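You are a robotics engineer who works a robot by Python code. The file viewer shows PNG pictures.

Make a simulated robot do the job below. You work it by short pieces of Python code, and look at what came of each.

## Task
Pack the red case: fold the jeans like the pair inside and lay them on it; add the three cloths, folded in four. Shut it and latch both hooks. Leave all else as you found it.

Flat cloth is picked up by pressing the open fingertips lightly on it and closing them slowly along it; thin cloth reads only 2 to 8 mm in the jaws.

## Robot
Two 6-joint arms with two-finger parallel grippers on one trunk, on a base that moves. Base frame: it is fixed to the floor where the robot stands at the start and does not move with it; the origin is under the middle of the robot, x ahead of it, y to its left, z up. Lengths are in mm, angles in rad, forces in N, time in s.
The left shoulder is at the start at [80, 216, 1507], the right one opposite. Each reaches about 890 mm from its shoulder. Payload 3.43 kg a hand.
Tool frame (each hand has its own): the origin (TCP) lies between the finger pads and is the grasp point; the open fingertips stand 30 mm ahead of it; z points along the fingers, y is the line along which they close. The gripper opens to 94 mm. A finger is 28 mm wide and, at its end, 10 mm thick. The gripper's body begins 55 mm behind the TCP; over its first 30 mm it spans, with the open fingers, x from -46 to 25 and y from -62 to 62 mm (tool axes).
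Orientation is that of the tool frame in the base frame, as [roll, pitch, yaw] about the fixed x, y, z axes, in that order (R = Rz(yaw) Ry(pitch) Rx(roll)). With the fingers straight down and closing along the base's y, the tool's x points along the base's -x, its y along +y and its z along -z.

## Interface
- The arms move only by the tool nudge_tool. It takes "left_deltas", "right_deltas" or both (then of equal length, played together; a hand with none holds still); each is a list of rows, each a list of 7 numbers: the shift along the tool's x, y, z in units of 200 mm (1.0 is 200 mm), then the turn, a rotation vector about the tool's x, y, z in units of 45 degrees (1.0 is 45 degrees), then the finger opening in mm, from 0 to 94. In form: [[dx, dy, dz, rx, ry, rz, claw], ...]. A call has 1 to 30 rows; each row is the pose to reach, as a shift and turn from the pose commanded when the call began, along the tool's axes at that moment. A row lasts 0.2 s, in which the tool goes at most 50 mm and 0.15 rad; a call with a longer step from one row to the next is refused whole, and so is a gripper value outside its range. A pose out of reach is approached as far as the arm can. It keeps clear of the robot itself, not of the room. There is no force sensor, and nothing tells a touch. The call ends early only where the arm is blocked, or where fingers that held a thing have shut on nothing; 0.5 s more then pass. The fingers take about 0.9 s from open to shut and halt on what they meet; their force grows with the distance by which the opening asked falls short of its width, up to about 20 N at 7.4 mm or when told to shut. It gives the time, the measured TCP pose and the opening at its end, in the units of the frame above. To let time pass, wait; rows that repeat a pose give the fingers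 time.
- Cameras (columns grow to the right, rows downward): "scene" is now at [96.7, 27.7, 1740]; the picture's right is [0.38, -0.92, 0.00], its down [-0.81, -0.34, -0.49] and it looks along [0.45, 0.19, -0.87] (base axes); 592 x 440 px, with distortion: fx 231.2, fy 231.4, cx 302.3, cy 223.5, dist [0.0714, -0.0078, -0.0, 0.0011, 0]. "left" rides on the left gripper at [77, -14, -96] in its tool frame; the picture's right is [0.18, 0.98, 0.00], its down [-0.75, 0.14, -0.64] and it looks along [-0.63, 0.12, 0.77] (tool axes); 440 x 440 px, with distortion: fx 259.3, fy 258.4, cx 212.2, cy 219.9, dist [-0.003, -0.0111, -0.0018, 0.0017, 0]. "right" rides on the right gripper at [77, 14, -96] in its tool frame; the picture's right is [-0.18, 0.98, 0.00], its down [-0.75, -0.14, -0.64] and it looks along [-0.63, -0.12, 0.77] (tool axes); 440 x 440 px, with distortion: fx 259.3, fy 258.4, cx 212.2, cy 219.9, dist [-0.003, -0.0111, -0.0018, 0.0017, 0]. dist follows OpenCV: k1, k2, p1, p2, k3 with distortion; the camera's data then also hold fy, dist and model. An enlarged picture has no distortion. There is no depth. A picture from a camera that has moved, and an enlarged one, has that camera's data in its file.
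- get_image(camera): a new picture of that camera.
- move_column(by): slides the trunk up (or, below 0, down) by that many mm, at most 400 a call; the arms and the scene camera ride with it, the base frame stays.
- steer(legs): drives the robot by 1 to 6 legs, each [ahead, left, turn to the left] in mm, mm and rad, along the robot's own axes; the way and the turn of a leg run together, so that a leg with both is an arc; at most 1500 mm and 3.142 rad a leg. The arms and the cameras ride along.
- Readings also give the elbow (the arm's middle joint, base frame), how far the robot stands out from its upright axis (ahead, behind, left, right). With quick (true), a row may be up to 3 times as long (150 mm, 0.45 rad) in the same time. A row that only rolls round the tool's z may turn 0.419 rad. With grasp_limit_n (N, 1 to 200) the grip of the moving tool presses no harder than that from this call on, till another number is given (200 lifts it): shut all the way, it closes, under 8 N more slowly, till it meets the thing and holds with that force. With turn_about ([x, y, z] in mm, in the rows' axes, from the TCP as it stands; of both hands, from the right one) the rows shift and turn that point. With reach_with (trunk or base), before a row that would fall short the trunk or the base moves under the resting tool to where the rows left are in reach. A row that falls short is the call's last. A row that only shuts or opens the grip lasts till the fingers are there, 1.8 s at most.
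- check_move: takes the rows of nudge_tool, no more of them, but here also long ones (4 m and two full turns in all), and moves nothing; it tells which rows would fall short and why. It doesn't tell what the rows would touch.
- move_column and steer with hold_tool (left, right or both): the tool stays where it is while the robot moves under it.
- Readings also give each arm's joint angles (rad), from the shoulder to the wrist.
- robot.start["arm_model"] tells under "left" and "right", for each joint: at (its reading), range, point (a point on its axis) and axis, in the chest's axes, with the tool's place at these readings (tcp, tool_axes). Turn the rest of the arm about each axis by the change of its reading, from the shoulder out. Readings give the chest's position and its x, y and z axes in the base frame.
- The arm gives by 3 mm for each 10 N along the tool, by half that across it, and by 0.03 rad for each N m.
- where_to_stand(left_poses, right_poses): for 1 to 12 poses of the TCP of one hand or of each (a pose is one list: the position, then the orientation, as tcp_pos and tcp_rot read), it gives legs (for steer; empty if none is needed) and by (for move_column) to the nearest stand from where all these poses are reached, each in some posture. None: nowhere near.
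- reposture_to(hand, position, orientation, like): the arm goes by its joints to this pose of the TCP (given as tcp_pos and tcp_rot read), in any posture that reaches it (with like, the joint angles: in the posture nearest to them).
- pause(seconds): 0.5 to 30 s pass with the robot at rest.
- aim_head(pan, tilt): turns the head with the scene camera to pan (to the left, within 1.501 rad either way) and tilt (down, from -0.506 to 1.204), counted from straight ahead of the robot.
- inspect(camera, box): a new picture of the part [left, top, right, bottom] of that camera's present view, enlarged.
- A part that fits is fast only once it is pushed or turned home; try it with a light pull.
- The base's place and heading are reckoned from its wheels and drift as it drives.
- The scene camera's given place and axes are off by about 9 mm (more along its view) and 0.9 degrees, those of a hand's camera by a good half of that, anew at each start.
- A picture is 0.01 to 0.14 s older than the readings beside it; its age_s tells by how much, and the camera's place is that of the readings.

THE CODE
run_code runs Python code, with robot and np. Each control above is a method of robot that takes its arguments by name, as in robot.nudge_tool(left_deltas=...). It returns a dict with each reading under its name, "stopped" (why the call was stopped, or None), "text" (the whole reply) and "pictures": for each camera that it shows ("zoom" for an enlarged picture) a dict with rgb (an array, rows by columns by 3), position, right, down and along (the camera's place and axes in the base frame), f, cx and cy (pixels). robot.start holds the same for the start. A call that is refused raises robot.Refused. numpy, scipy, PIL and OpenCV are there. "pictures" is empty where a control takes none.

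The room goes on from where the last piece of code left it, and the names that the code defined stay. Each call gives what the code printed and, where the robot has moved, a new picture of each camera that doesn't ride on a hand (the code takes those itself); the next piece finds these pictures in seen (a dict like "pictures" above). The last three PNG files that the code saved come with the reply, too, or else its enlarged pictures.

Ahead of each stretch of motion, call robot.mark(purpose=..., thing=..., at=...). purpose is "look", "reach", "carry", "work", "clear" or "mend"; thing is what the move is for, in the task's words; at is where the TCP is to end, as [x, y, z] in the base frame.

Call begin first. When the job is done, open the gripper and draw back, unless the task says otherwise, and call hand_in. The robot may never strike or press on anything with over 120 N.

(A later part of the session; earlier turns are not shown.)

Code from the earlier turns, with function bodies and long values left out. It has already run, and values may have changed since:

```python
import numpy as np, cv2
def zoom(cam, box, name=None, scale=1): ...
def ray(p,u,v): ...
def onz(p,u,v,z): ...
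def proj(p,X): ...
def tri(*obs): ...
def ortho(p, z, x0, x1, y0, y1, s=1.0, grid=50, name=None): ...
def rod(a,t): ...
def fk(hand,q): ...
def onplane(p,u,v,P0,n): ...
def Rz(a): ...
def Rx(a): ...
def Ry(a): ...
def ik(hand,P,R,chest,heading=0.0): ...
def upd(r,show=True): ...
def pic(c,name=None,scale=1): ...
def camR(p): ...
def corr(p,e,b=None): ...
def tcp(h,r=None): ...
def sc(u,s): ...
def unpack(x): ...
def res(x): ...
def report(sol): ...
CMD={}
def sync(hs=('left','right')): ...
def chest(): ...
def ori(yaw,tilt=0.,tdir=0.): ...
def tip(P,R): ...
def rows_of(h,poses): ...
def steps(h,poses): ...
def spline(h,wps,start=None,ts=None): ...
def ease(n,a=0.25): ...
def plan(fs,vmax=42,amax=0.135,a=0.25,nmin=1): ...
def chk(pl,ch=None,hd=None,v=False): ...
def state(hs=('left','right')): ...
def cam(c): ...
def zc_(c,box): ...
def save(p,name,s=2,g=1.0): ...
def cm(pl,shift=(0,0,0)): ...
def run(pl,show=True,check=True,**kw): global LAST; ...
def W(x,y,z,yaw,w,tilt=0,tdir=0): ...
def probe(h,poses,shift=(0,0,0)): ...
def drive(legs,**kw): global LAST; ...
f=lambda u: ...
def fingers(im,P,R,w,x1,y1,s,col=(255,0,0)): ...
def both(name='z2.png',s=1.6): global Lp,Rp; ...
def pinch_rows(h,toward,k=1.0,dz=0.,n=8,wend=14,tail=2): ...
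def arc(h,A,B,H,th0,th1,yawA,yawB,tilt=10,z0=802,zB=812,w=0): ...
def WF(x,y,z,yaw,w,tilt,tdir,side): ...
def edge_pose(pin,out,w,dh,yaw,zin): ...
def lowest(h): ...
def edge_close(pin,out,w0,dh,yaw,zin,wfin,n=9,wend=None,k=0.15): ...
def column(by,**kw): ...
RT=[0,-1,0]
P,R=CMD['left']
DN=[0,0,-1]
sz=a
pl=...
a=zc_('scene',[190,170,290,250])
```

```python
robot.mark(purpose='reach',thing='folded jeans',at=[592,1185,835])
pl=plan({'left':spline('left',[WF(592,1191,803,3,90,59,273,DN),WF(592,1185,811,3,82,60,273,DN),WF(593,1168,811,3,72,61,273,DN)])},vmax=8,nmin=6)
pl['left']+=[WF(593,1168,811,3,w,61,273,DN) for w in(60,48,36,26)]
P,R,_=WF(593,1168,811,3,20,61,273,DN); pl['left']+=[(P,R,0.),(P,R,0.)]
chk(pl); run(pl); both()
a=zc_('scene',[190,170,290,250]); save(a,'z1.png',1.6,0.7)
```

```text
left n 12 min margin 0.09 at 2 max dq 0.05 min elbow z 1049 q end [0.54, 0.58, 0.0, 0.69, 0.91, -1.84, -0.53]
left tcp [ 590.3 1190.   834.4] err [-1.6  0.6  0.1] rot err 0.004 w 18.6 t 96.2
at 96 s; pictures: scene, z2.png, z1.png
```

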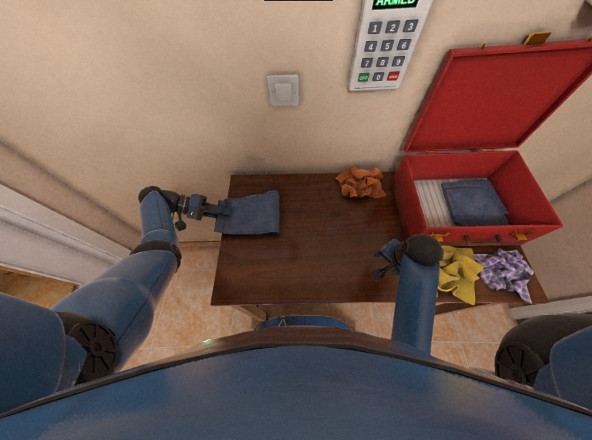

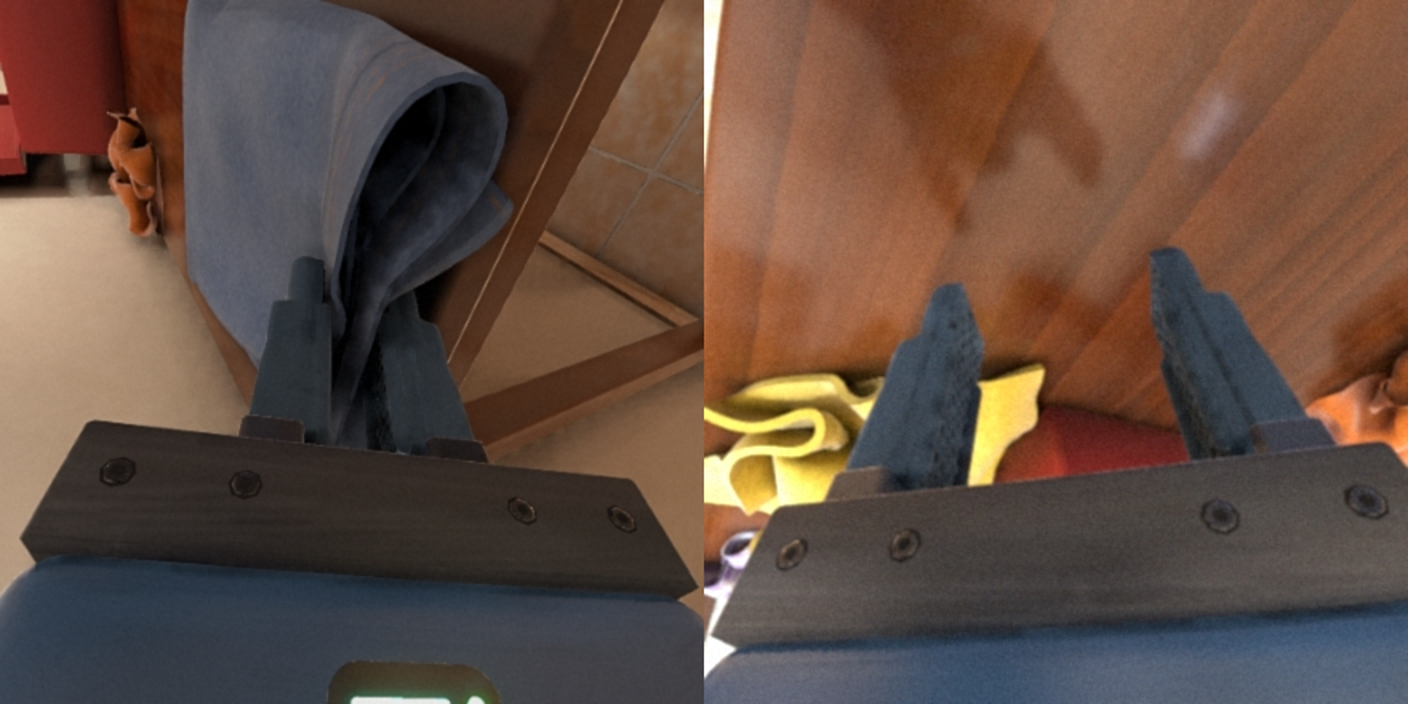

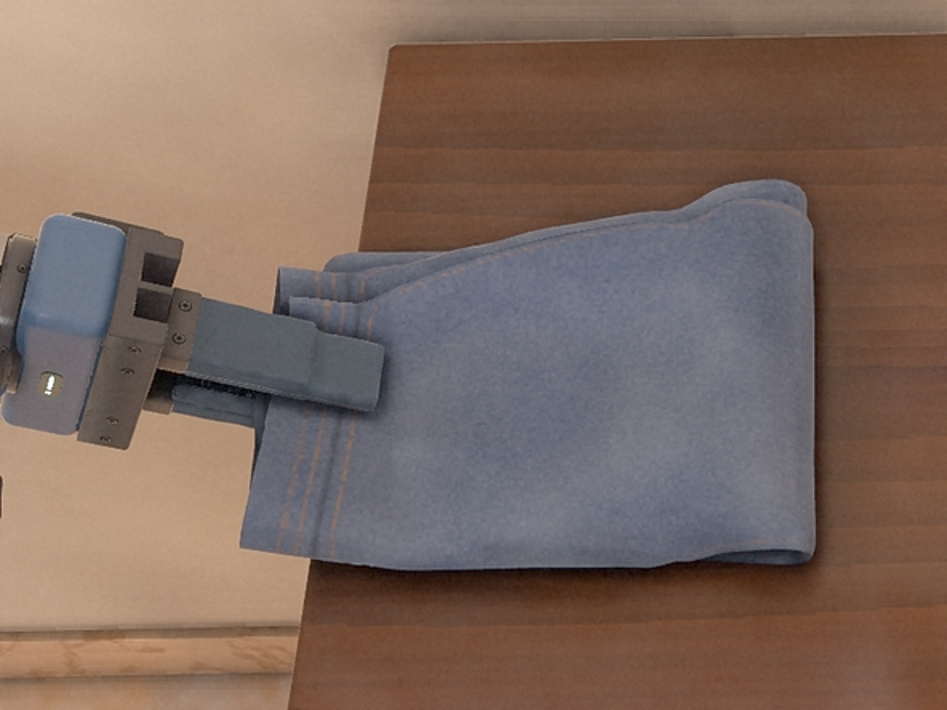

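```python
lay=[W(520,297,1140,-87,0,50,0),W(535,297,1080,-87,0,38,0),W(548,297,1025,-87,0,25,0),W(600,297,985,-87,0,18,0),W(670,297,930,-87,0,12,0),W(725,297,872,-87,0,10,0),W(760,297,872,-87,0,22,0)]
for st in [(0,130),(20,160),(0,200),(20,250),(60,400)]:
  for cz in (1370,1400,1430):
    ch=np.array([st[0],st[1],cz]); out=[]
    for P,R,w in lay:
        s=ik('left',P,R,ch,0.03); out.append(round(float(s[0][1]),2) if s else -9)
    print(st,cz,out)
lift=[W(592,1150,880,3,0,55,273),W(585,1090,980,0,0,40,290),W(560,1050,1060,-40,0,40,330),W(570,1037,1140,-87,0,50,0)]
chk({'left':lift},v=True); chk({'left':lift},chest()[0]+[0,0,50],v=True)
```

```text
(0, 130) 1370 [0.05, 0.12, 0.05, 0.12, 0.32, 0.61, 0.68]
(0, 130) 1400 [0.08, 0.23, 0.15, 0.21, 0.4, 0.37, 0.48]
(0, 130) 1430 [0.12, 0.31, 0.24, 0.29, 0.49, -9, -9]
(20, 160) 1370 [0.01, 0.1, 0.03, 0.1, 0.28, 0.59, 0.8]
(20, 160) 1400 [0.05, 0.21, 0.13, 0.18, 0.37, 0.64, 0.7]
(20, 160) 1430 [0.09, 0.27, 0.22, 0.27, 0.45, 0.4, 0.48]
(0, 200) 1370 [0.12, 0.12, 0.06, 0.14, 0.34, 0.46, 0.56]
(0, 200) 1400 [0.15, 0.22, 0.15, 0.22, 0.43, -9, -9]
(0, 200) 1430 [0.19, 0.32, 0.24, 0.3, 0.52, -9, -9]
(20, 250) 1370 [0.14, 0.1, 0.04, 0.12, 0.32, 0.58, 0.65]
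(20, 250) 1400 [0.17, 0.2, 0.13, 0.2, 0.41, 0.29, 0.44]
(20, 250) 1430 [0.21, 0.29, 0.22, 0.29, 0.5, -9, -9]
(60, 400) 1370 [0.13, 0.09, 0.06, 0.15, 0.38, -9, -9]
(60, 400) 1400 [0.2, 0.16, 0.13, 0.23, 0.46, -9, -9]
(60, 400) 1430 [0.27, 0.24, 0.21, 0.31, 0.56, -9, -9]
left n 4 min margin -0.03 at 3 max dq 0.91 min elbow z 993 q end [-0.23, 0.22, 0.0, 2.6, -0.17, -1.95, -1.45]
[0.02, -0.02, 0.06, -0.03]
left n 4 min margin 0.02 at 3 max dq 0.83 min elbow z 1035 q end [-0.23, 0.06, 0.0, 2.55, -0.16, -1.74, -1.41]
[0.13, 0.09, 0.2, 0.02]
at 96 s; pictures: none, as the robot has not moved
```

```python
robot.mark(purpose='carry',thing='folded jeans',at=[560,990,1185])
column(60)
pl=plan({'left':spline('left',[W(590,1105,965,3,0,48,278),W(585,1030,1040,-8,0,38,305),W(580,1000,1105,-50,0,44,345),W(580,995,1165,-87,0,56,0)]),
         'right':spline('right',[W(440,640,1000,-10,60,35,0)])},vmax=32,amax=0.11); chk(pl); run(pl); both()
a=zc_('scene',[150,100,330,260]); save(a,'z1.png',1.6,0.7)
```

```text
t 97.5 stopped: None
  left [590.6, 1189.9, 893.8] [-2.082, -0.002, -3.086] w 18.6 q [0.543, 0.567, 0.0, 0.712, 0.909, -1.845, -0.522]
  right [413.7, 618.5, 933.5] [2.993, 0.147, 2.346] w 60.4 q [0.204, -0.353, 0.0, 2.293, 0.038, -1.735, 0.62]
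  base [71.8, 867.0, 0.03] chest [69.8, 870.1, 1406.7]
left n 30 min margin 0.05 at 5 max dq 0.16 min elbow z 1047 q end [-0.39, 0.06, 0.0, 2.52, -0.3, -1.63, -1.33]
right n 30 min margin -0.02 at 28 max dq 0.03 min elbow z 1054 q end [0.14, -0.51, 0.0, 2.58, 0.06, -1.46, 0.08]
Traceback (most recent call last):
  File "code52", line 5, in <module>
    'right':spline('right',[W(440,640,1000,-10,60,35,0)])},vmax=32,amax=0.11); chk(pl); run(pl); both()
                                                                                        ~~~^^^^
  File "code20", line 12, in run
    if 'would fall short' in t: raise RuntimeError(t)
                                ^^^^^^^^^^^^^^^^^^^^^
RuntimeError: right hand would fall short: row 26, 27, 28, 29, 30 (row 26: joint 3 at its end (1 is at the shoulder); short by 4.0 mm and 0.017 rad; the last pose is in reach with the trunk moved by 50.0 mm; with reach_with the robot looks for a place from which the rows are in reach)
at 98 s; pictures: scene
```

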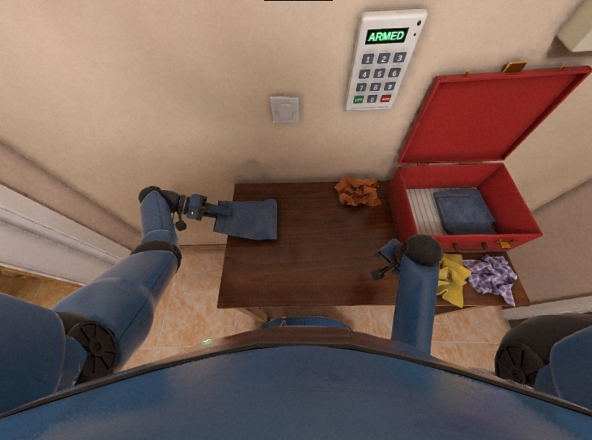

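```python
pl=plan({'left':spline('left',[W(590,1105,965,3,0,48,278),W(585,1030,1040,-8,0,38,305),W(582,1000,1105,-50,0,44,345),W(585,995,1165,-87,0,56,0)]),
         'right':spline('right',[W(450,640,965,-20,60,26,0)])},vmax=36,amax=0.135); chk(pl); run(pl); both()
a=zc_('scene',[150,100,330,260]); save(a,'z1.png',1.6,0.7)
```

```text
left n 25 min margin 0.05 at 4 max dq 0.19 min elbow z 1048 q end [-0.39, 0.07, 0.0, 2.51, -0.3, -1.63, -1.33]
right n 25 min margin 0.11 at 21 max dq 0.02 min elbow z 1054 q end [0.12, -0.39, 0.0, 2.46, 0.04, -1.61, 0.27]
left tcp [ 559.7  995.8 1182.7] err [-0.4  0.8  0.9] rot err 0.006 w 16.3 t 102.9
right tcp [436.7 639.6 992.5] err [-0.1 -0.4  0.5] rot err 0.007 w 60.4 t 102.9
at 104 s; pictures: scene, z2.png, z1.png
```

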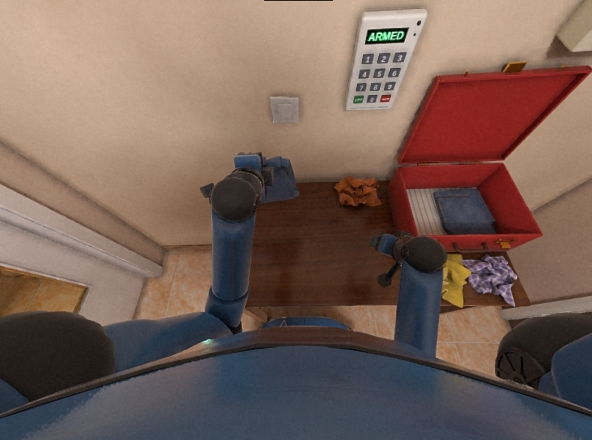

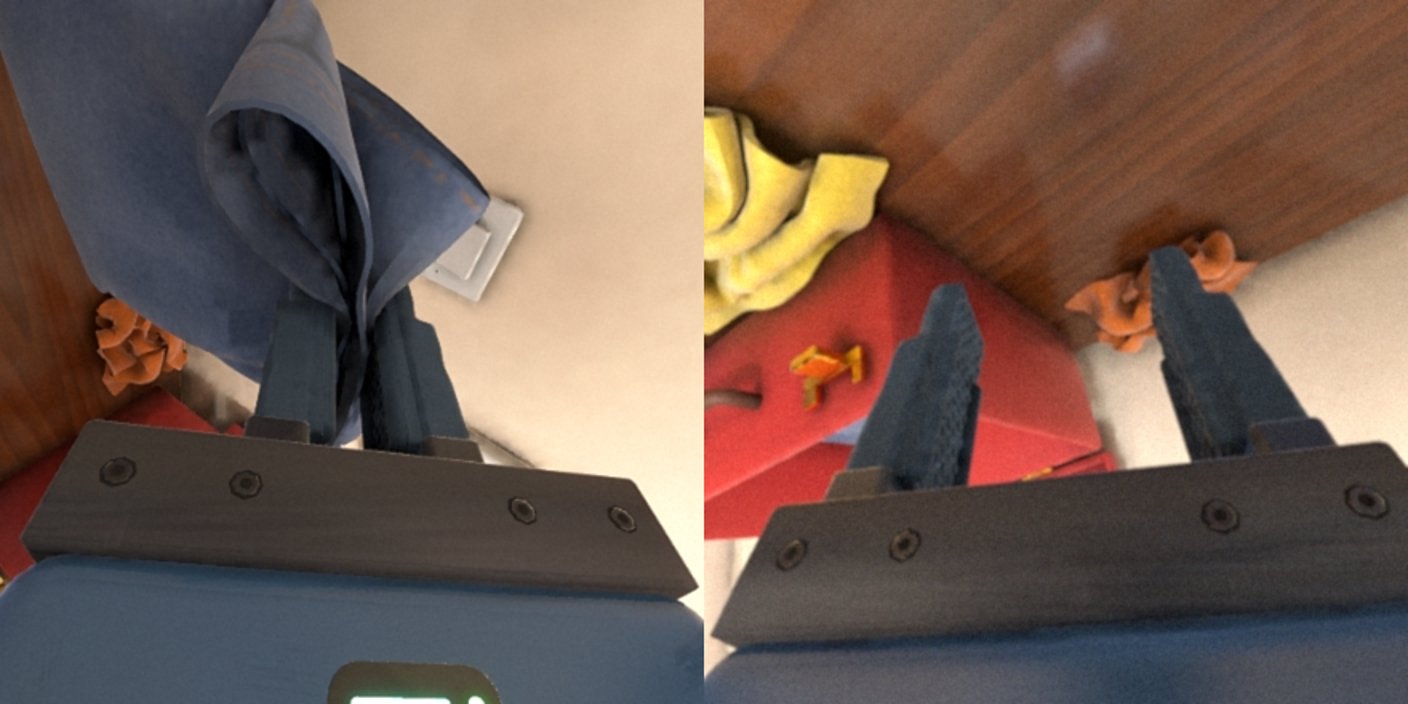

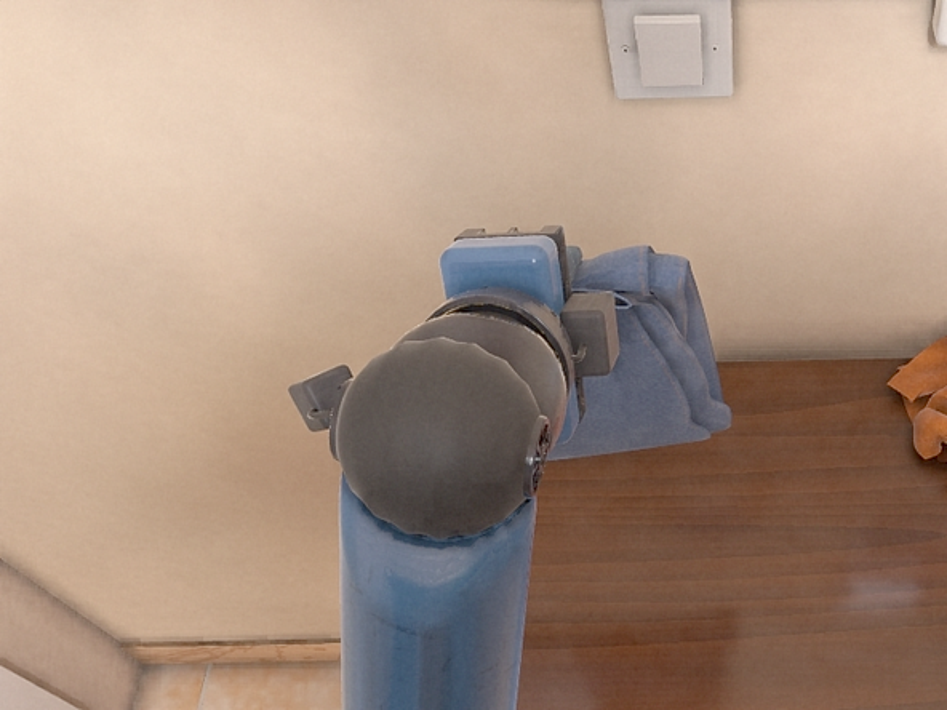

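```python
robot.mark(purpose='carry',thing='folded jeans',at=[500,320,1183])
drive([[-81,-676,0.012]])
both()
s4=zc_('scene',[170,110,370,300]); save(s4,'z1.png',2,0.8)
```

```text
t 108.6 stopped: None
  left [506.7, 339.7, 1182.4] [2.164, 0.051, 1.614] w 16.3 q [-0.382, 0.07, 0.0, 2.512, -0.29, -1.632, -1.328]
  right [388.8, -18.7, 993.2] [2.972, 0.424, 2.765] w 60.4 q [0.119, -0.393, 0.0, 2.463, 0.042, -1.614, 0.276]
  base [17.0, 206.0, 0.042] chest [18.4, 207.0, 1406.7]
at 109 s; pictures: scene, z2.png, z1.png
```

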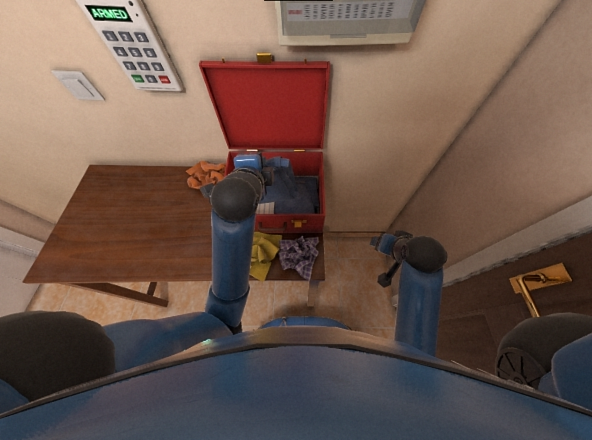

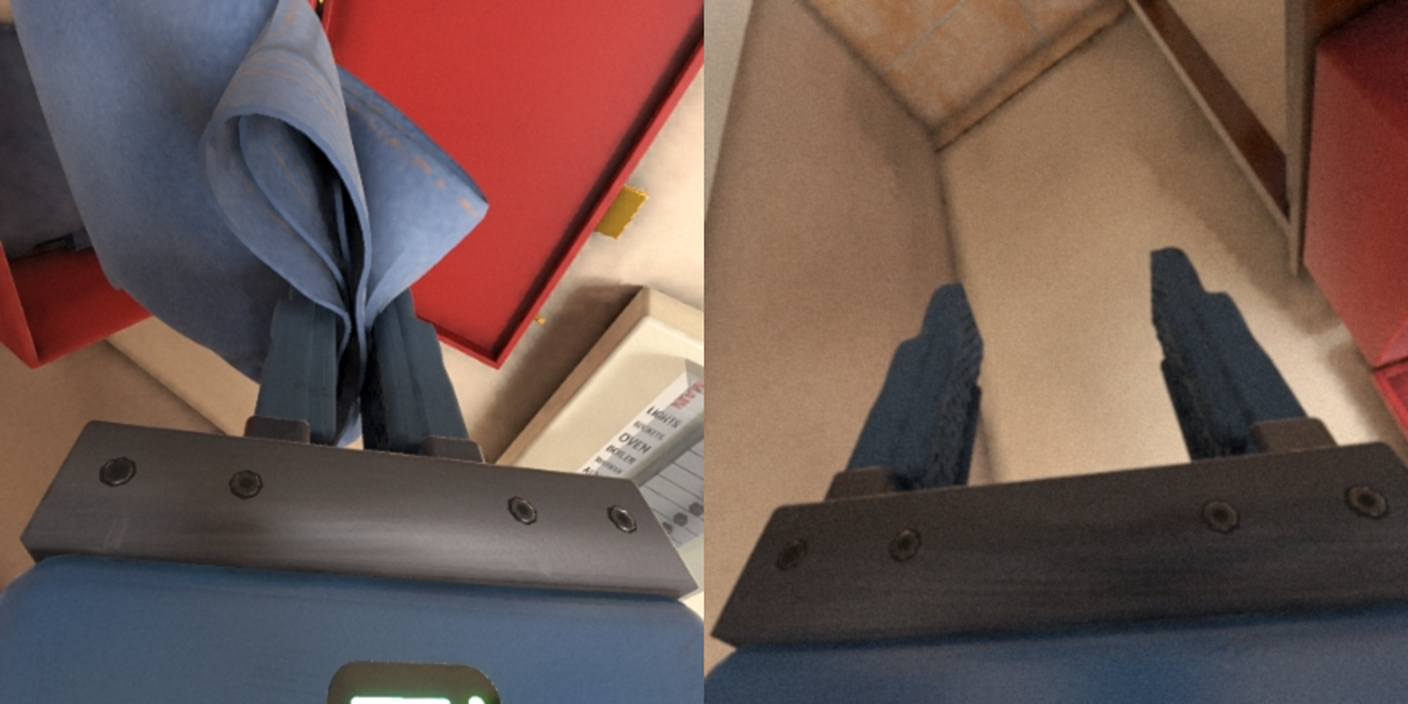

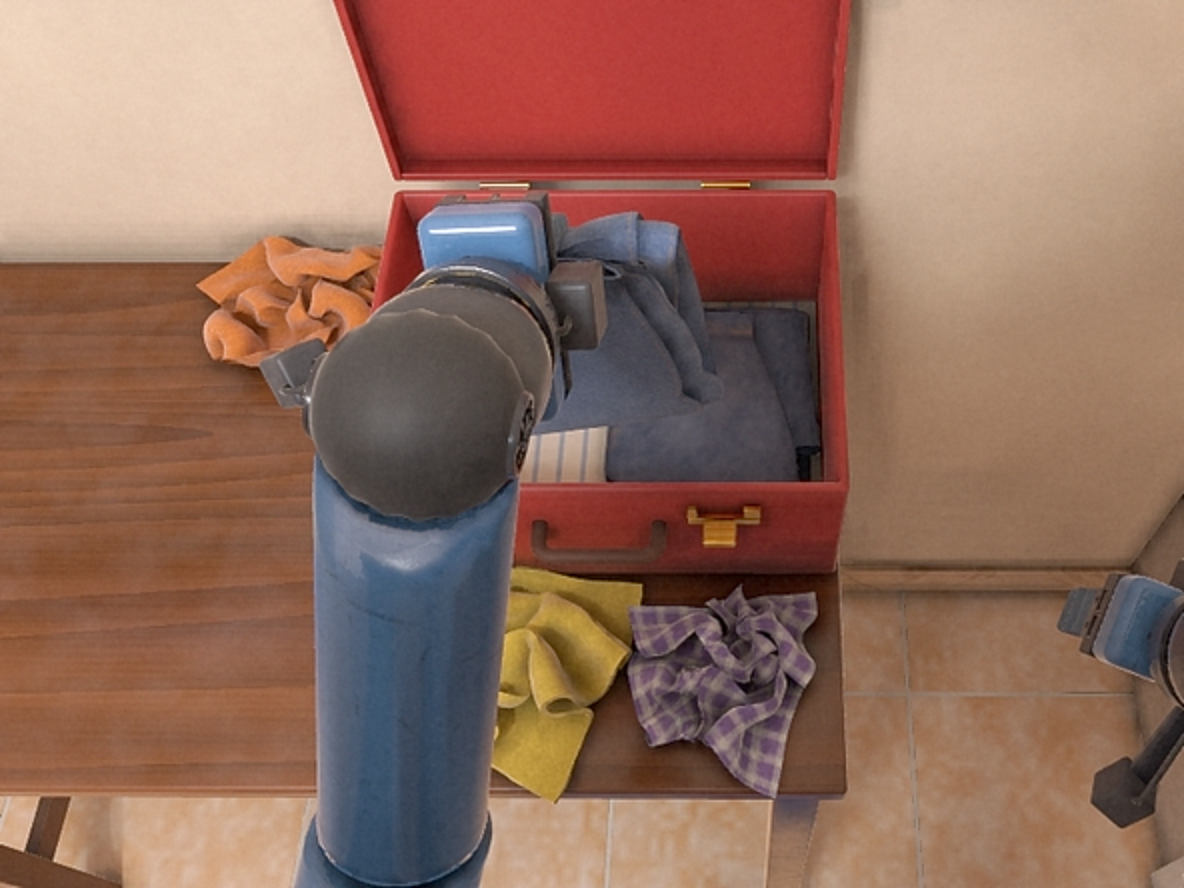

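```python
for n,(u,v) in dict(BLo=(397,191),BRo=(836,191),FRo=(849,488),FRi=(838,482),BRi=(828,197),F2=(530,484)).items(): print(n,onz(s4,sc(u,2),sc(v,2),939))
print('floor BR',onz(s4,sc(817,2),sc(303,2),803),'model left edge',onz(s4,sc(608,2),sc(440,2),825),onz(s4,sc(808,2),sc(312,2),822))
print('purpleA',onz(s4,sc(629,2),sc(607,2),806),'yellowB',onz(s4,sc(642,2),sc(584,2),804))
print('bundle low right',tri((s4,sc(700,2),sc(408,2)),(Lp,sc(112,1.6),sc(285,1.6))))
print('rim FR',tri((s4,sc(849,2),sc(488,2)),(Lp,sc(33,1.6),sc(368,1.6))))
print('lid TR',tri((s4,sc(851,2),sc(0,2)),(Lp,sc(499,1.6),sc(369,1.6))))
for z in (960,975,990): print(z,onz(s4,sc(700,2),sc(408,2),z),onz(s4,sc(560,2),sc(428,2),z))
```

```text
BLo [788.5 534.4 939. ]
BRo [803.9 164.8 939. ]
FRo [517.4 154.1 939. ]
FRi [522. 162. 939.]
BRi [796.9 171.4 939. ]
F2 [510.8 384.7 939. ]
floor BR [794.6 172.6 803. ] model left edge [620.6 351.7 825. ] [768.4 181.7 822. ]
purpleA [473.8 321.9 806. ] yellowB [495.6 313.3 804. ]
bundle low right (array([ 537.5,  260.1, 1012.5]), [3.7, 3.7])
rim FR (array([515.5, 154.3, 941.9]), [0.2, 0.2])
lid TR (array([ 718.9,  200.4, 1212.6]), [34.6, 34.6])
960 [567.7 264.2 960. ] [546.2 364.  960. ]
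975 [557.8 263.  975. ] [536.8 360.6 975. ]
990 [547.9 261.9 990. ] [527.4 357.2 990. ]
at 109 s; pictures: none, as the robot has not moved
```

```python
robot.mark(purpose='carry',thing='folded jeans',at=[735,290,900])
pl=plan({'left':spline('left',[W(534,275,1140,-90,0,50,0),W(544,266,1080,-91,0,38,0),W(548,266,1040,-91,0,30,0)])},vmax=24); chk(pl); run(pl); both()
s4=zc_('scene',[210,110,370,270]); save(s4,'z1.png',2,0.7)
```

```text
left n 10 min margin 0.07 at 0 max dq 0.06 min elbow z 1049 q end [-0.48, 0.22, 0.0, 2.08, -0.22, -1.81, -1.26]
left tcp [ 532.5  264.4 1065.7] err [-0.5 -1.6 -0.3] rot err 0.004 w 16.3 t 112.0
at 113 s; pictures: scene, z2.png, z1.png
```

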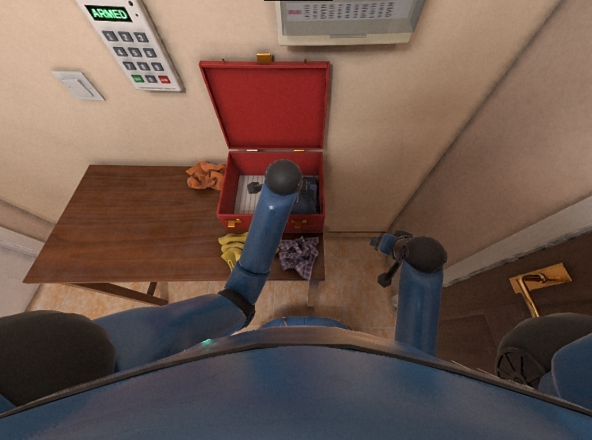

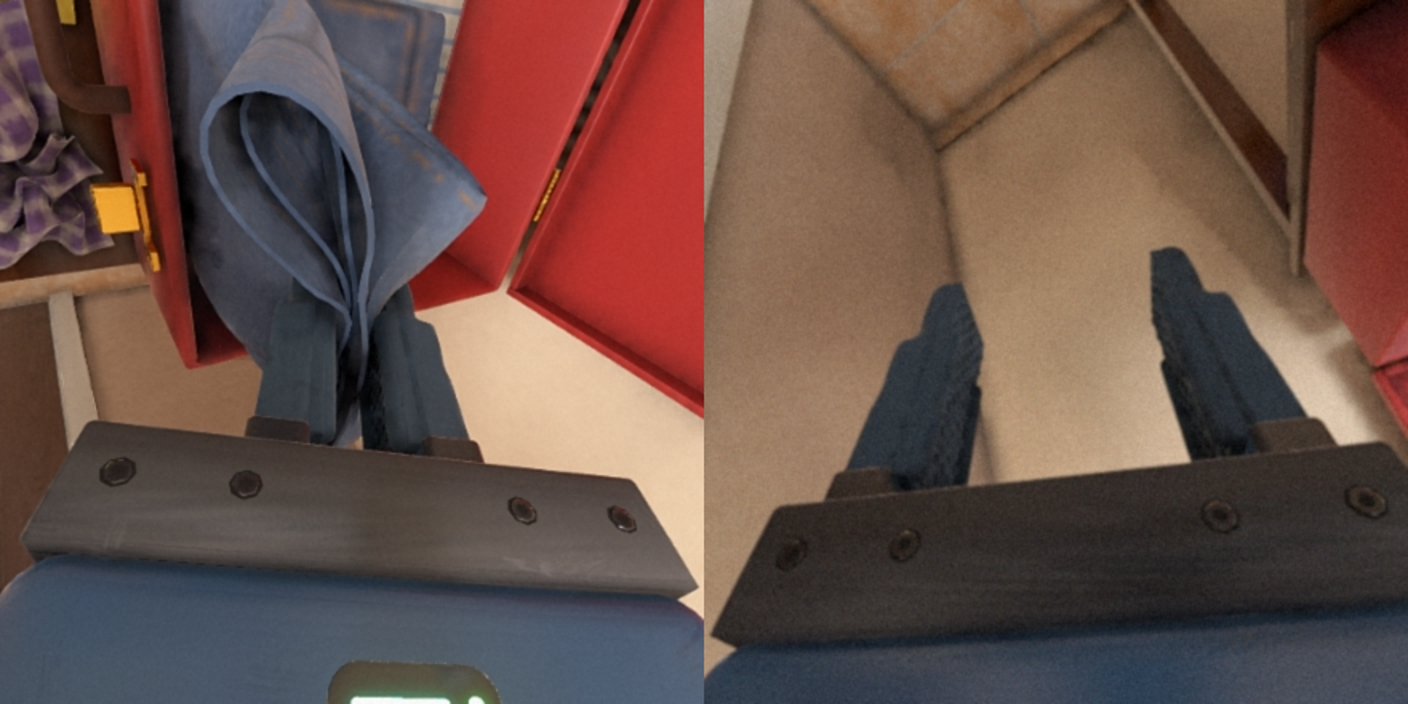

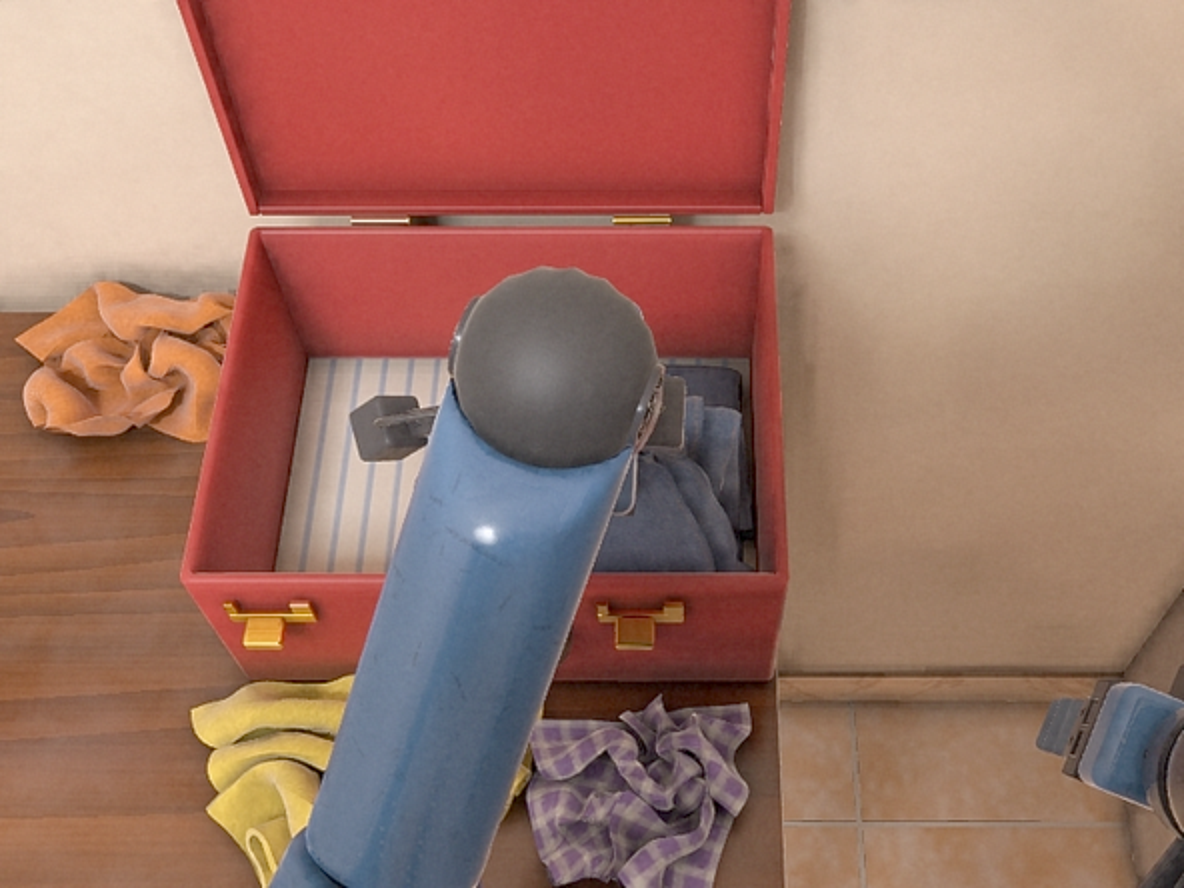

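```python
pl=plan({'left':spline('left',[W(555,267,1008,-90,0,24,0),W(605,273,972,-89,0,18,0),W(668,281,925,-88,0,14,0),W(718,287,875,-87,0,12,0)])},vmax=22); chk(pl); run(pl); both()
s4=zc_('scene',[210,110,370,270]); save(s4,'z1.png',2,0.7)
```

```text
left n 15 min margin 0.2 at 0 max dq 0.14 min elbow z 1061 q end [-0.27, 0.8, 0.0, 0.65, -0.05, -1.25, -1.28]
left tcp [710.7 285.7 904.7] err [-1.1 -1.3  0.4] rot err 0.003 w 16.3 t 116.1
at 116 s; pictures: scene, z2.png, z1.png
```

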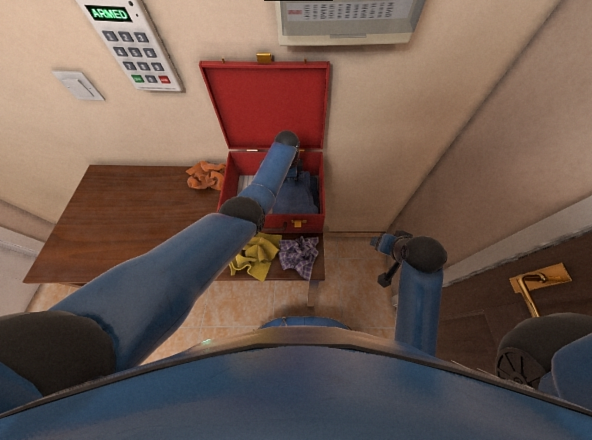

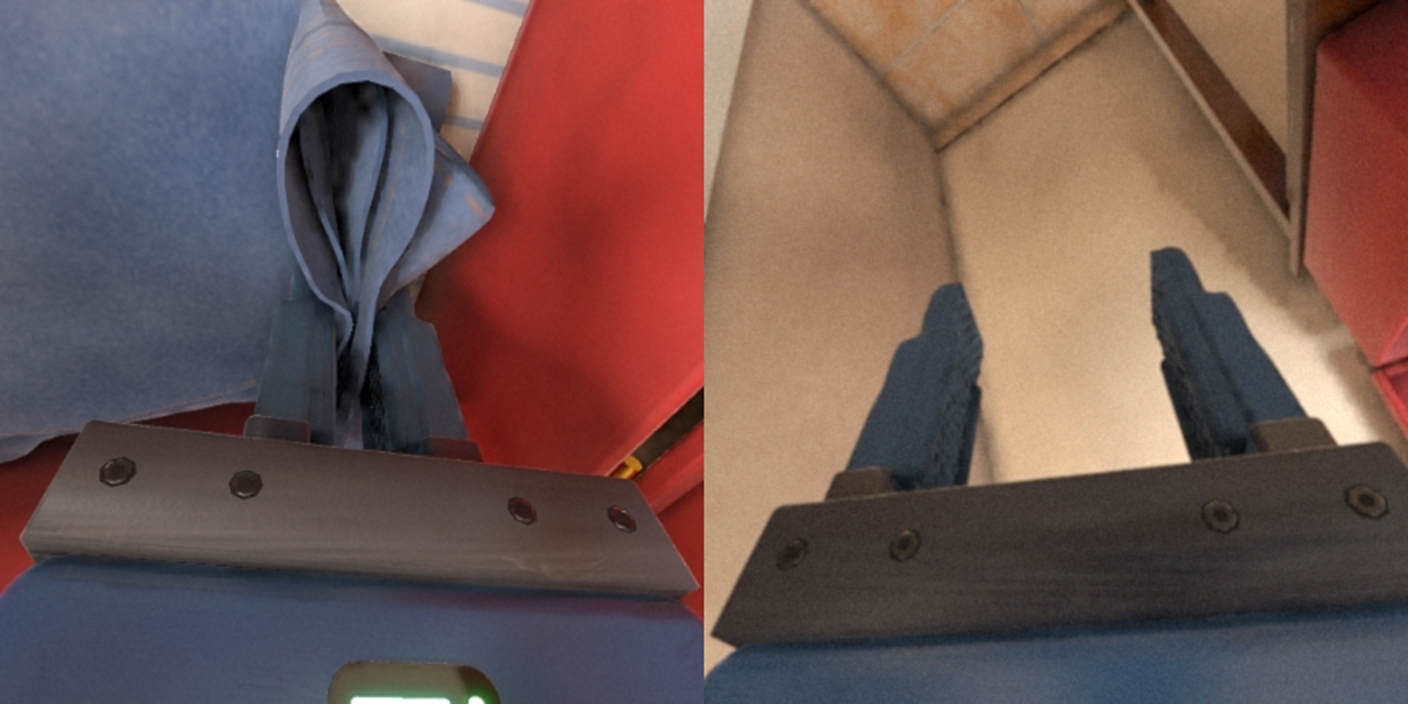

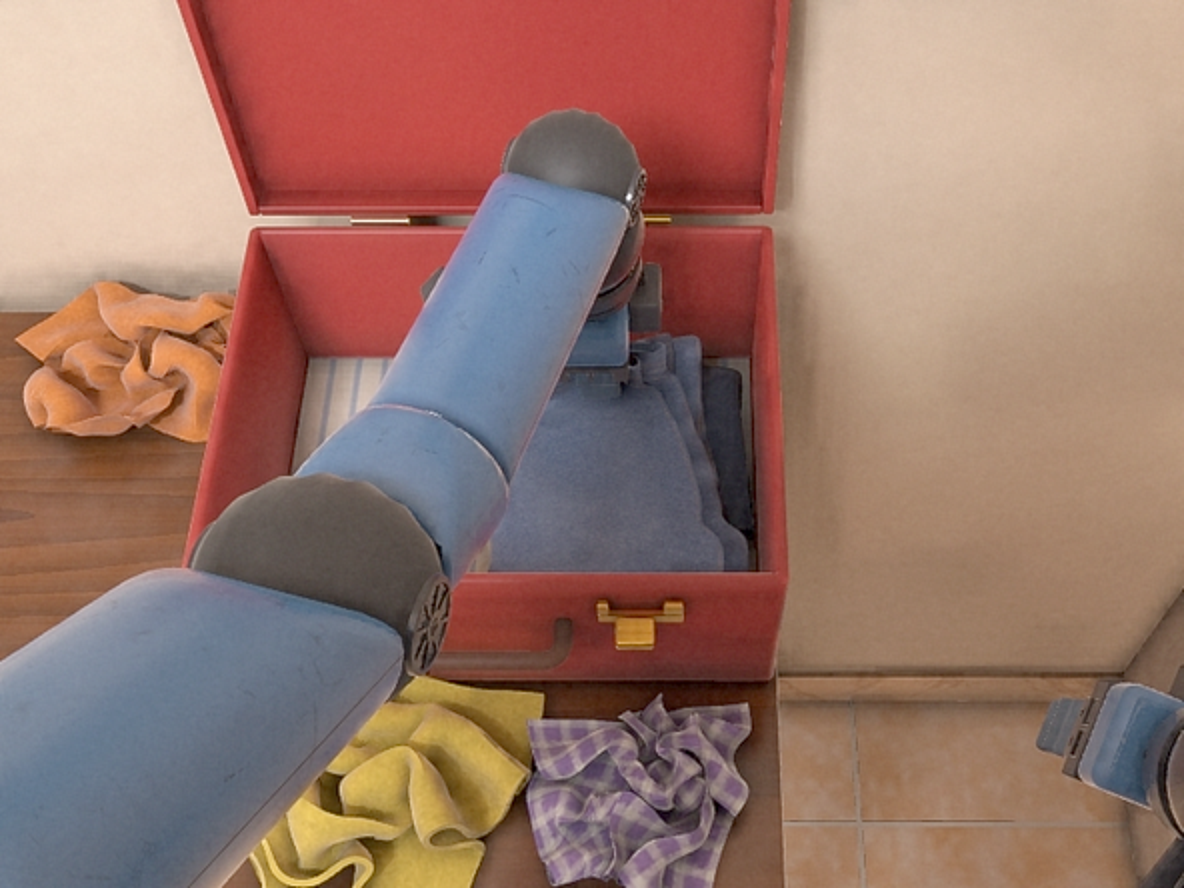

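```python
robot.mark(purpose='clear',thing='folded jeans',at=[715,280,960])
P,R=CMD['left']
a=plan({'left':spline('left',[W(722,279,872,-87,30,14,0),W(730,279,880,-87,56,18,0),W(737,279,905,-87,60,20,0),W(730,279,935,-87,50,20,0)],ts=[0.25,0.5,0.75,1])},vmax=12,nmin=9)
chk(a); run(a); both()
s4=zc_('scene',[210,110,370,270]); save(s4,'z1.png',2,0.7)
```

```text
left n 12 min margin 0.61 at 0 max dq 0.06 min elbow z 1151 q end [-0.29, 0.69, 0.0, 1.01, -0.09, -1.36, -1.26]
left tcp [718.8 277.  963. ] err [-0.9 -2.  -0.2] rot err 0.004 w 50.2 t 119.2
at 119 s; pictures: scene, z2.png, z1.png
```

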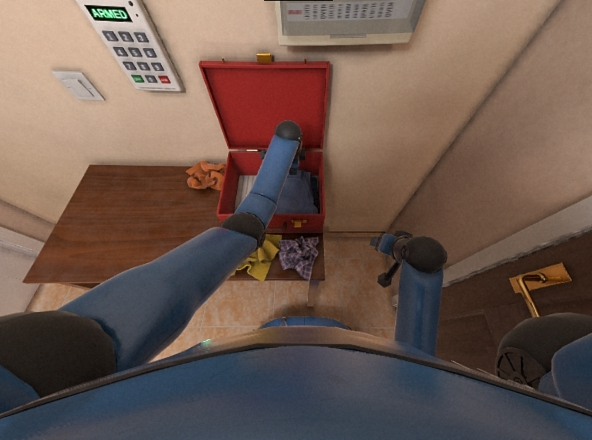

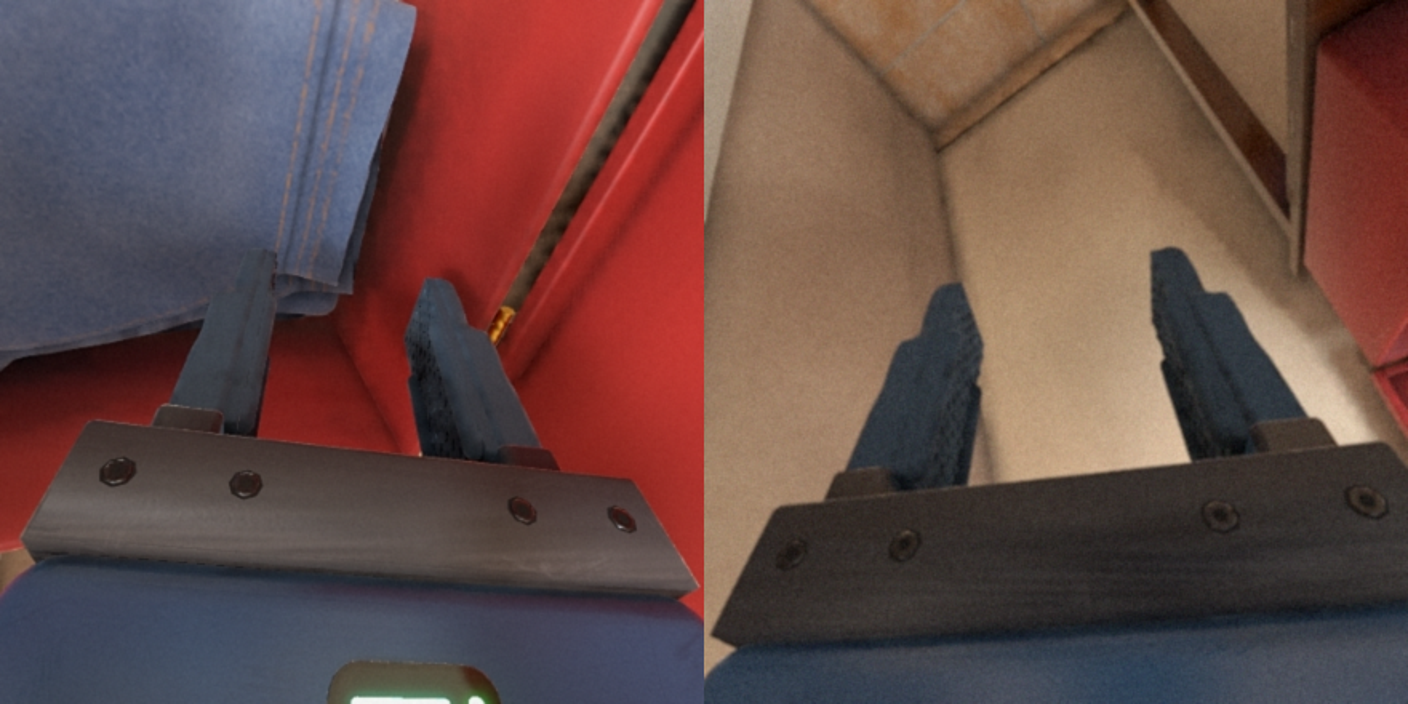

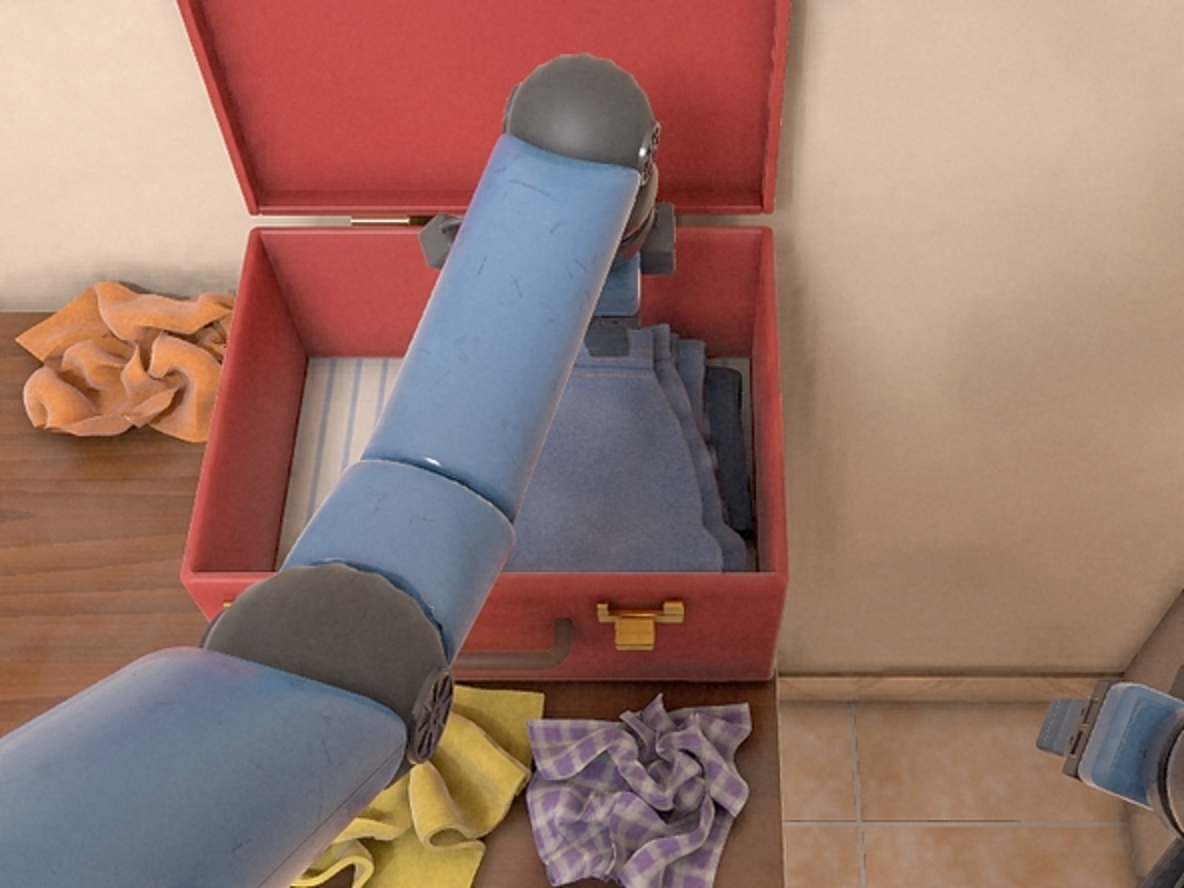

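```python
pz=zc_('scene',[268,228,330,288]); save(pz,'z1.png',2,0.8)
ortho(pz,803,290,520,140,360,4,grid=20,name='o1.png');
```

```text
at 119 s; pictures: z1.png, o1.png
```

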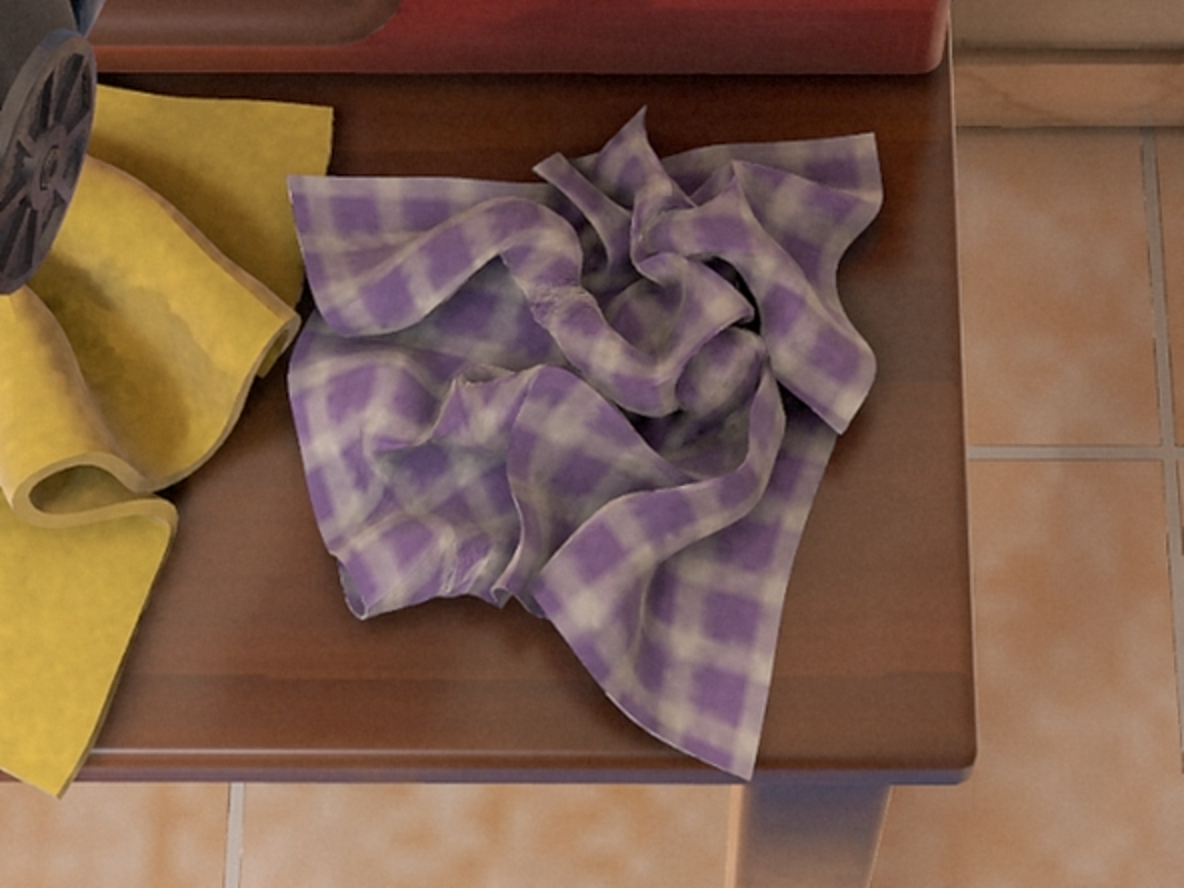

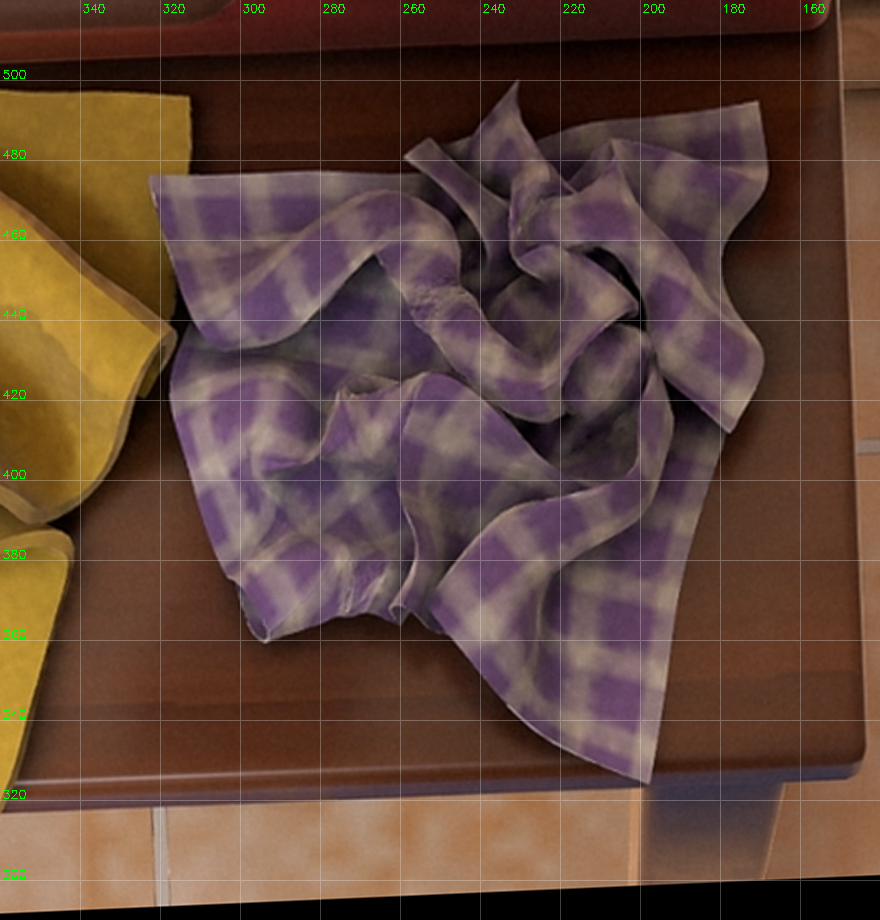

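```python
robot.mark(purpose='reach',thing='purple cloth: front corner',at=[336,201,865])
pre=edge_pose([361,208],195,52,1,105,838)
pl=plan({'left':spline('left',[W(680,300,985,-87,52,24,0),W(560,400,995,-90,52,28,0),W(450,470,975,-95,52,28,0)]),
         'right':spline('right',[W(385,70,925,35,56,16,0),W(345,180,865,90,52,5,10),pre])},vmax=36); chk(pl); run(pl); both()
a=ortho(Rp,800,280,440,130,290,4,grid=20); fingers(a,*tcp('right'),52,440,290,4); save(a,'o1.png',1)
s5=zc_('scene',[210,110,370,270]); save(s5,'z1.png',2,0.7)
```

```text
left n 20 min margin 0.24 at 19 max dq 0.12 min elbow z 1043 q end [0.14, -0.19, 0.0, 2.33, 0.09, -1.65, -1.81]
right n 20 min margin 0.11 at 0 max dq 0.09 min elbow z 1043 q end [-0.7, -0.13, 0.0, 1.91, -0.01, -1.77, -1.09]
left tcp [ 434.9  467.9 1002.4] err [-1.  -2.1  0.9] rot err 0.003 w 50.2 t 123.7
right tcp [335.6 200.4 867.7] err [ 0.2 -0.7  0.1] rot err 0.002 w 51.3 t 123.7
at 124 s; pictures: scene, z2.png, o1.png, z1.png
```

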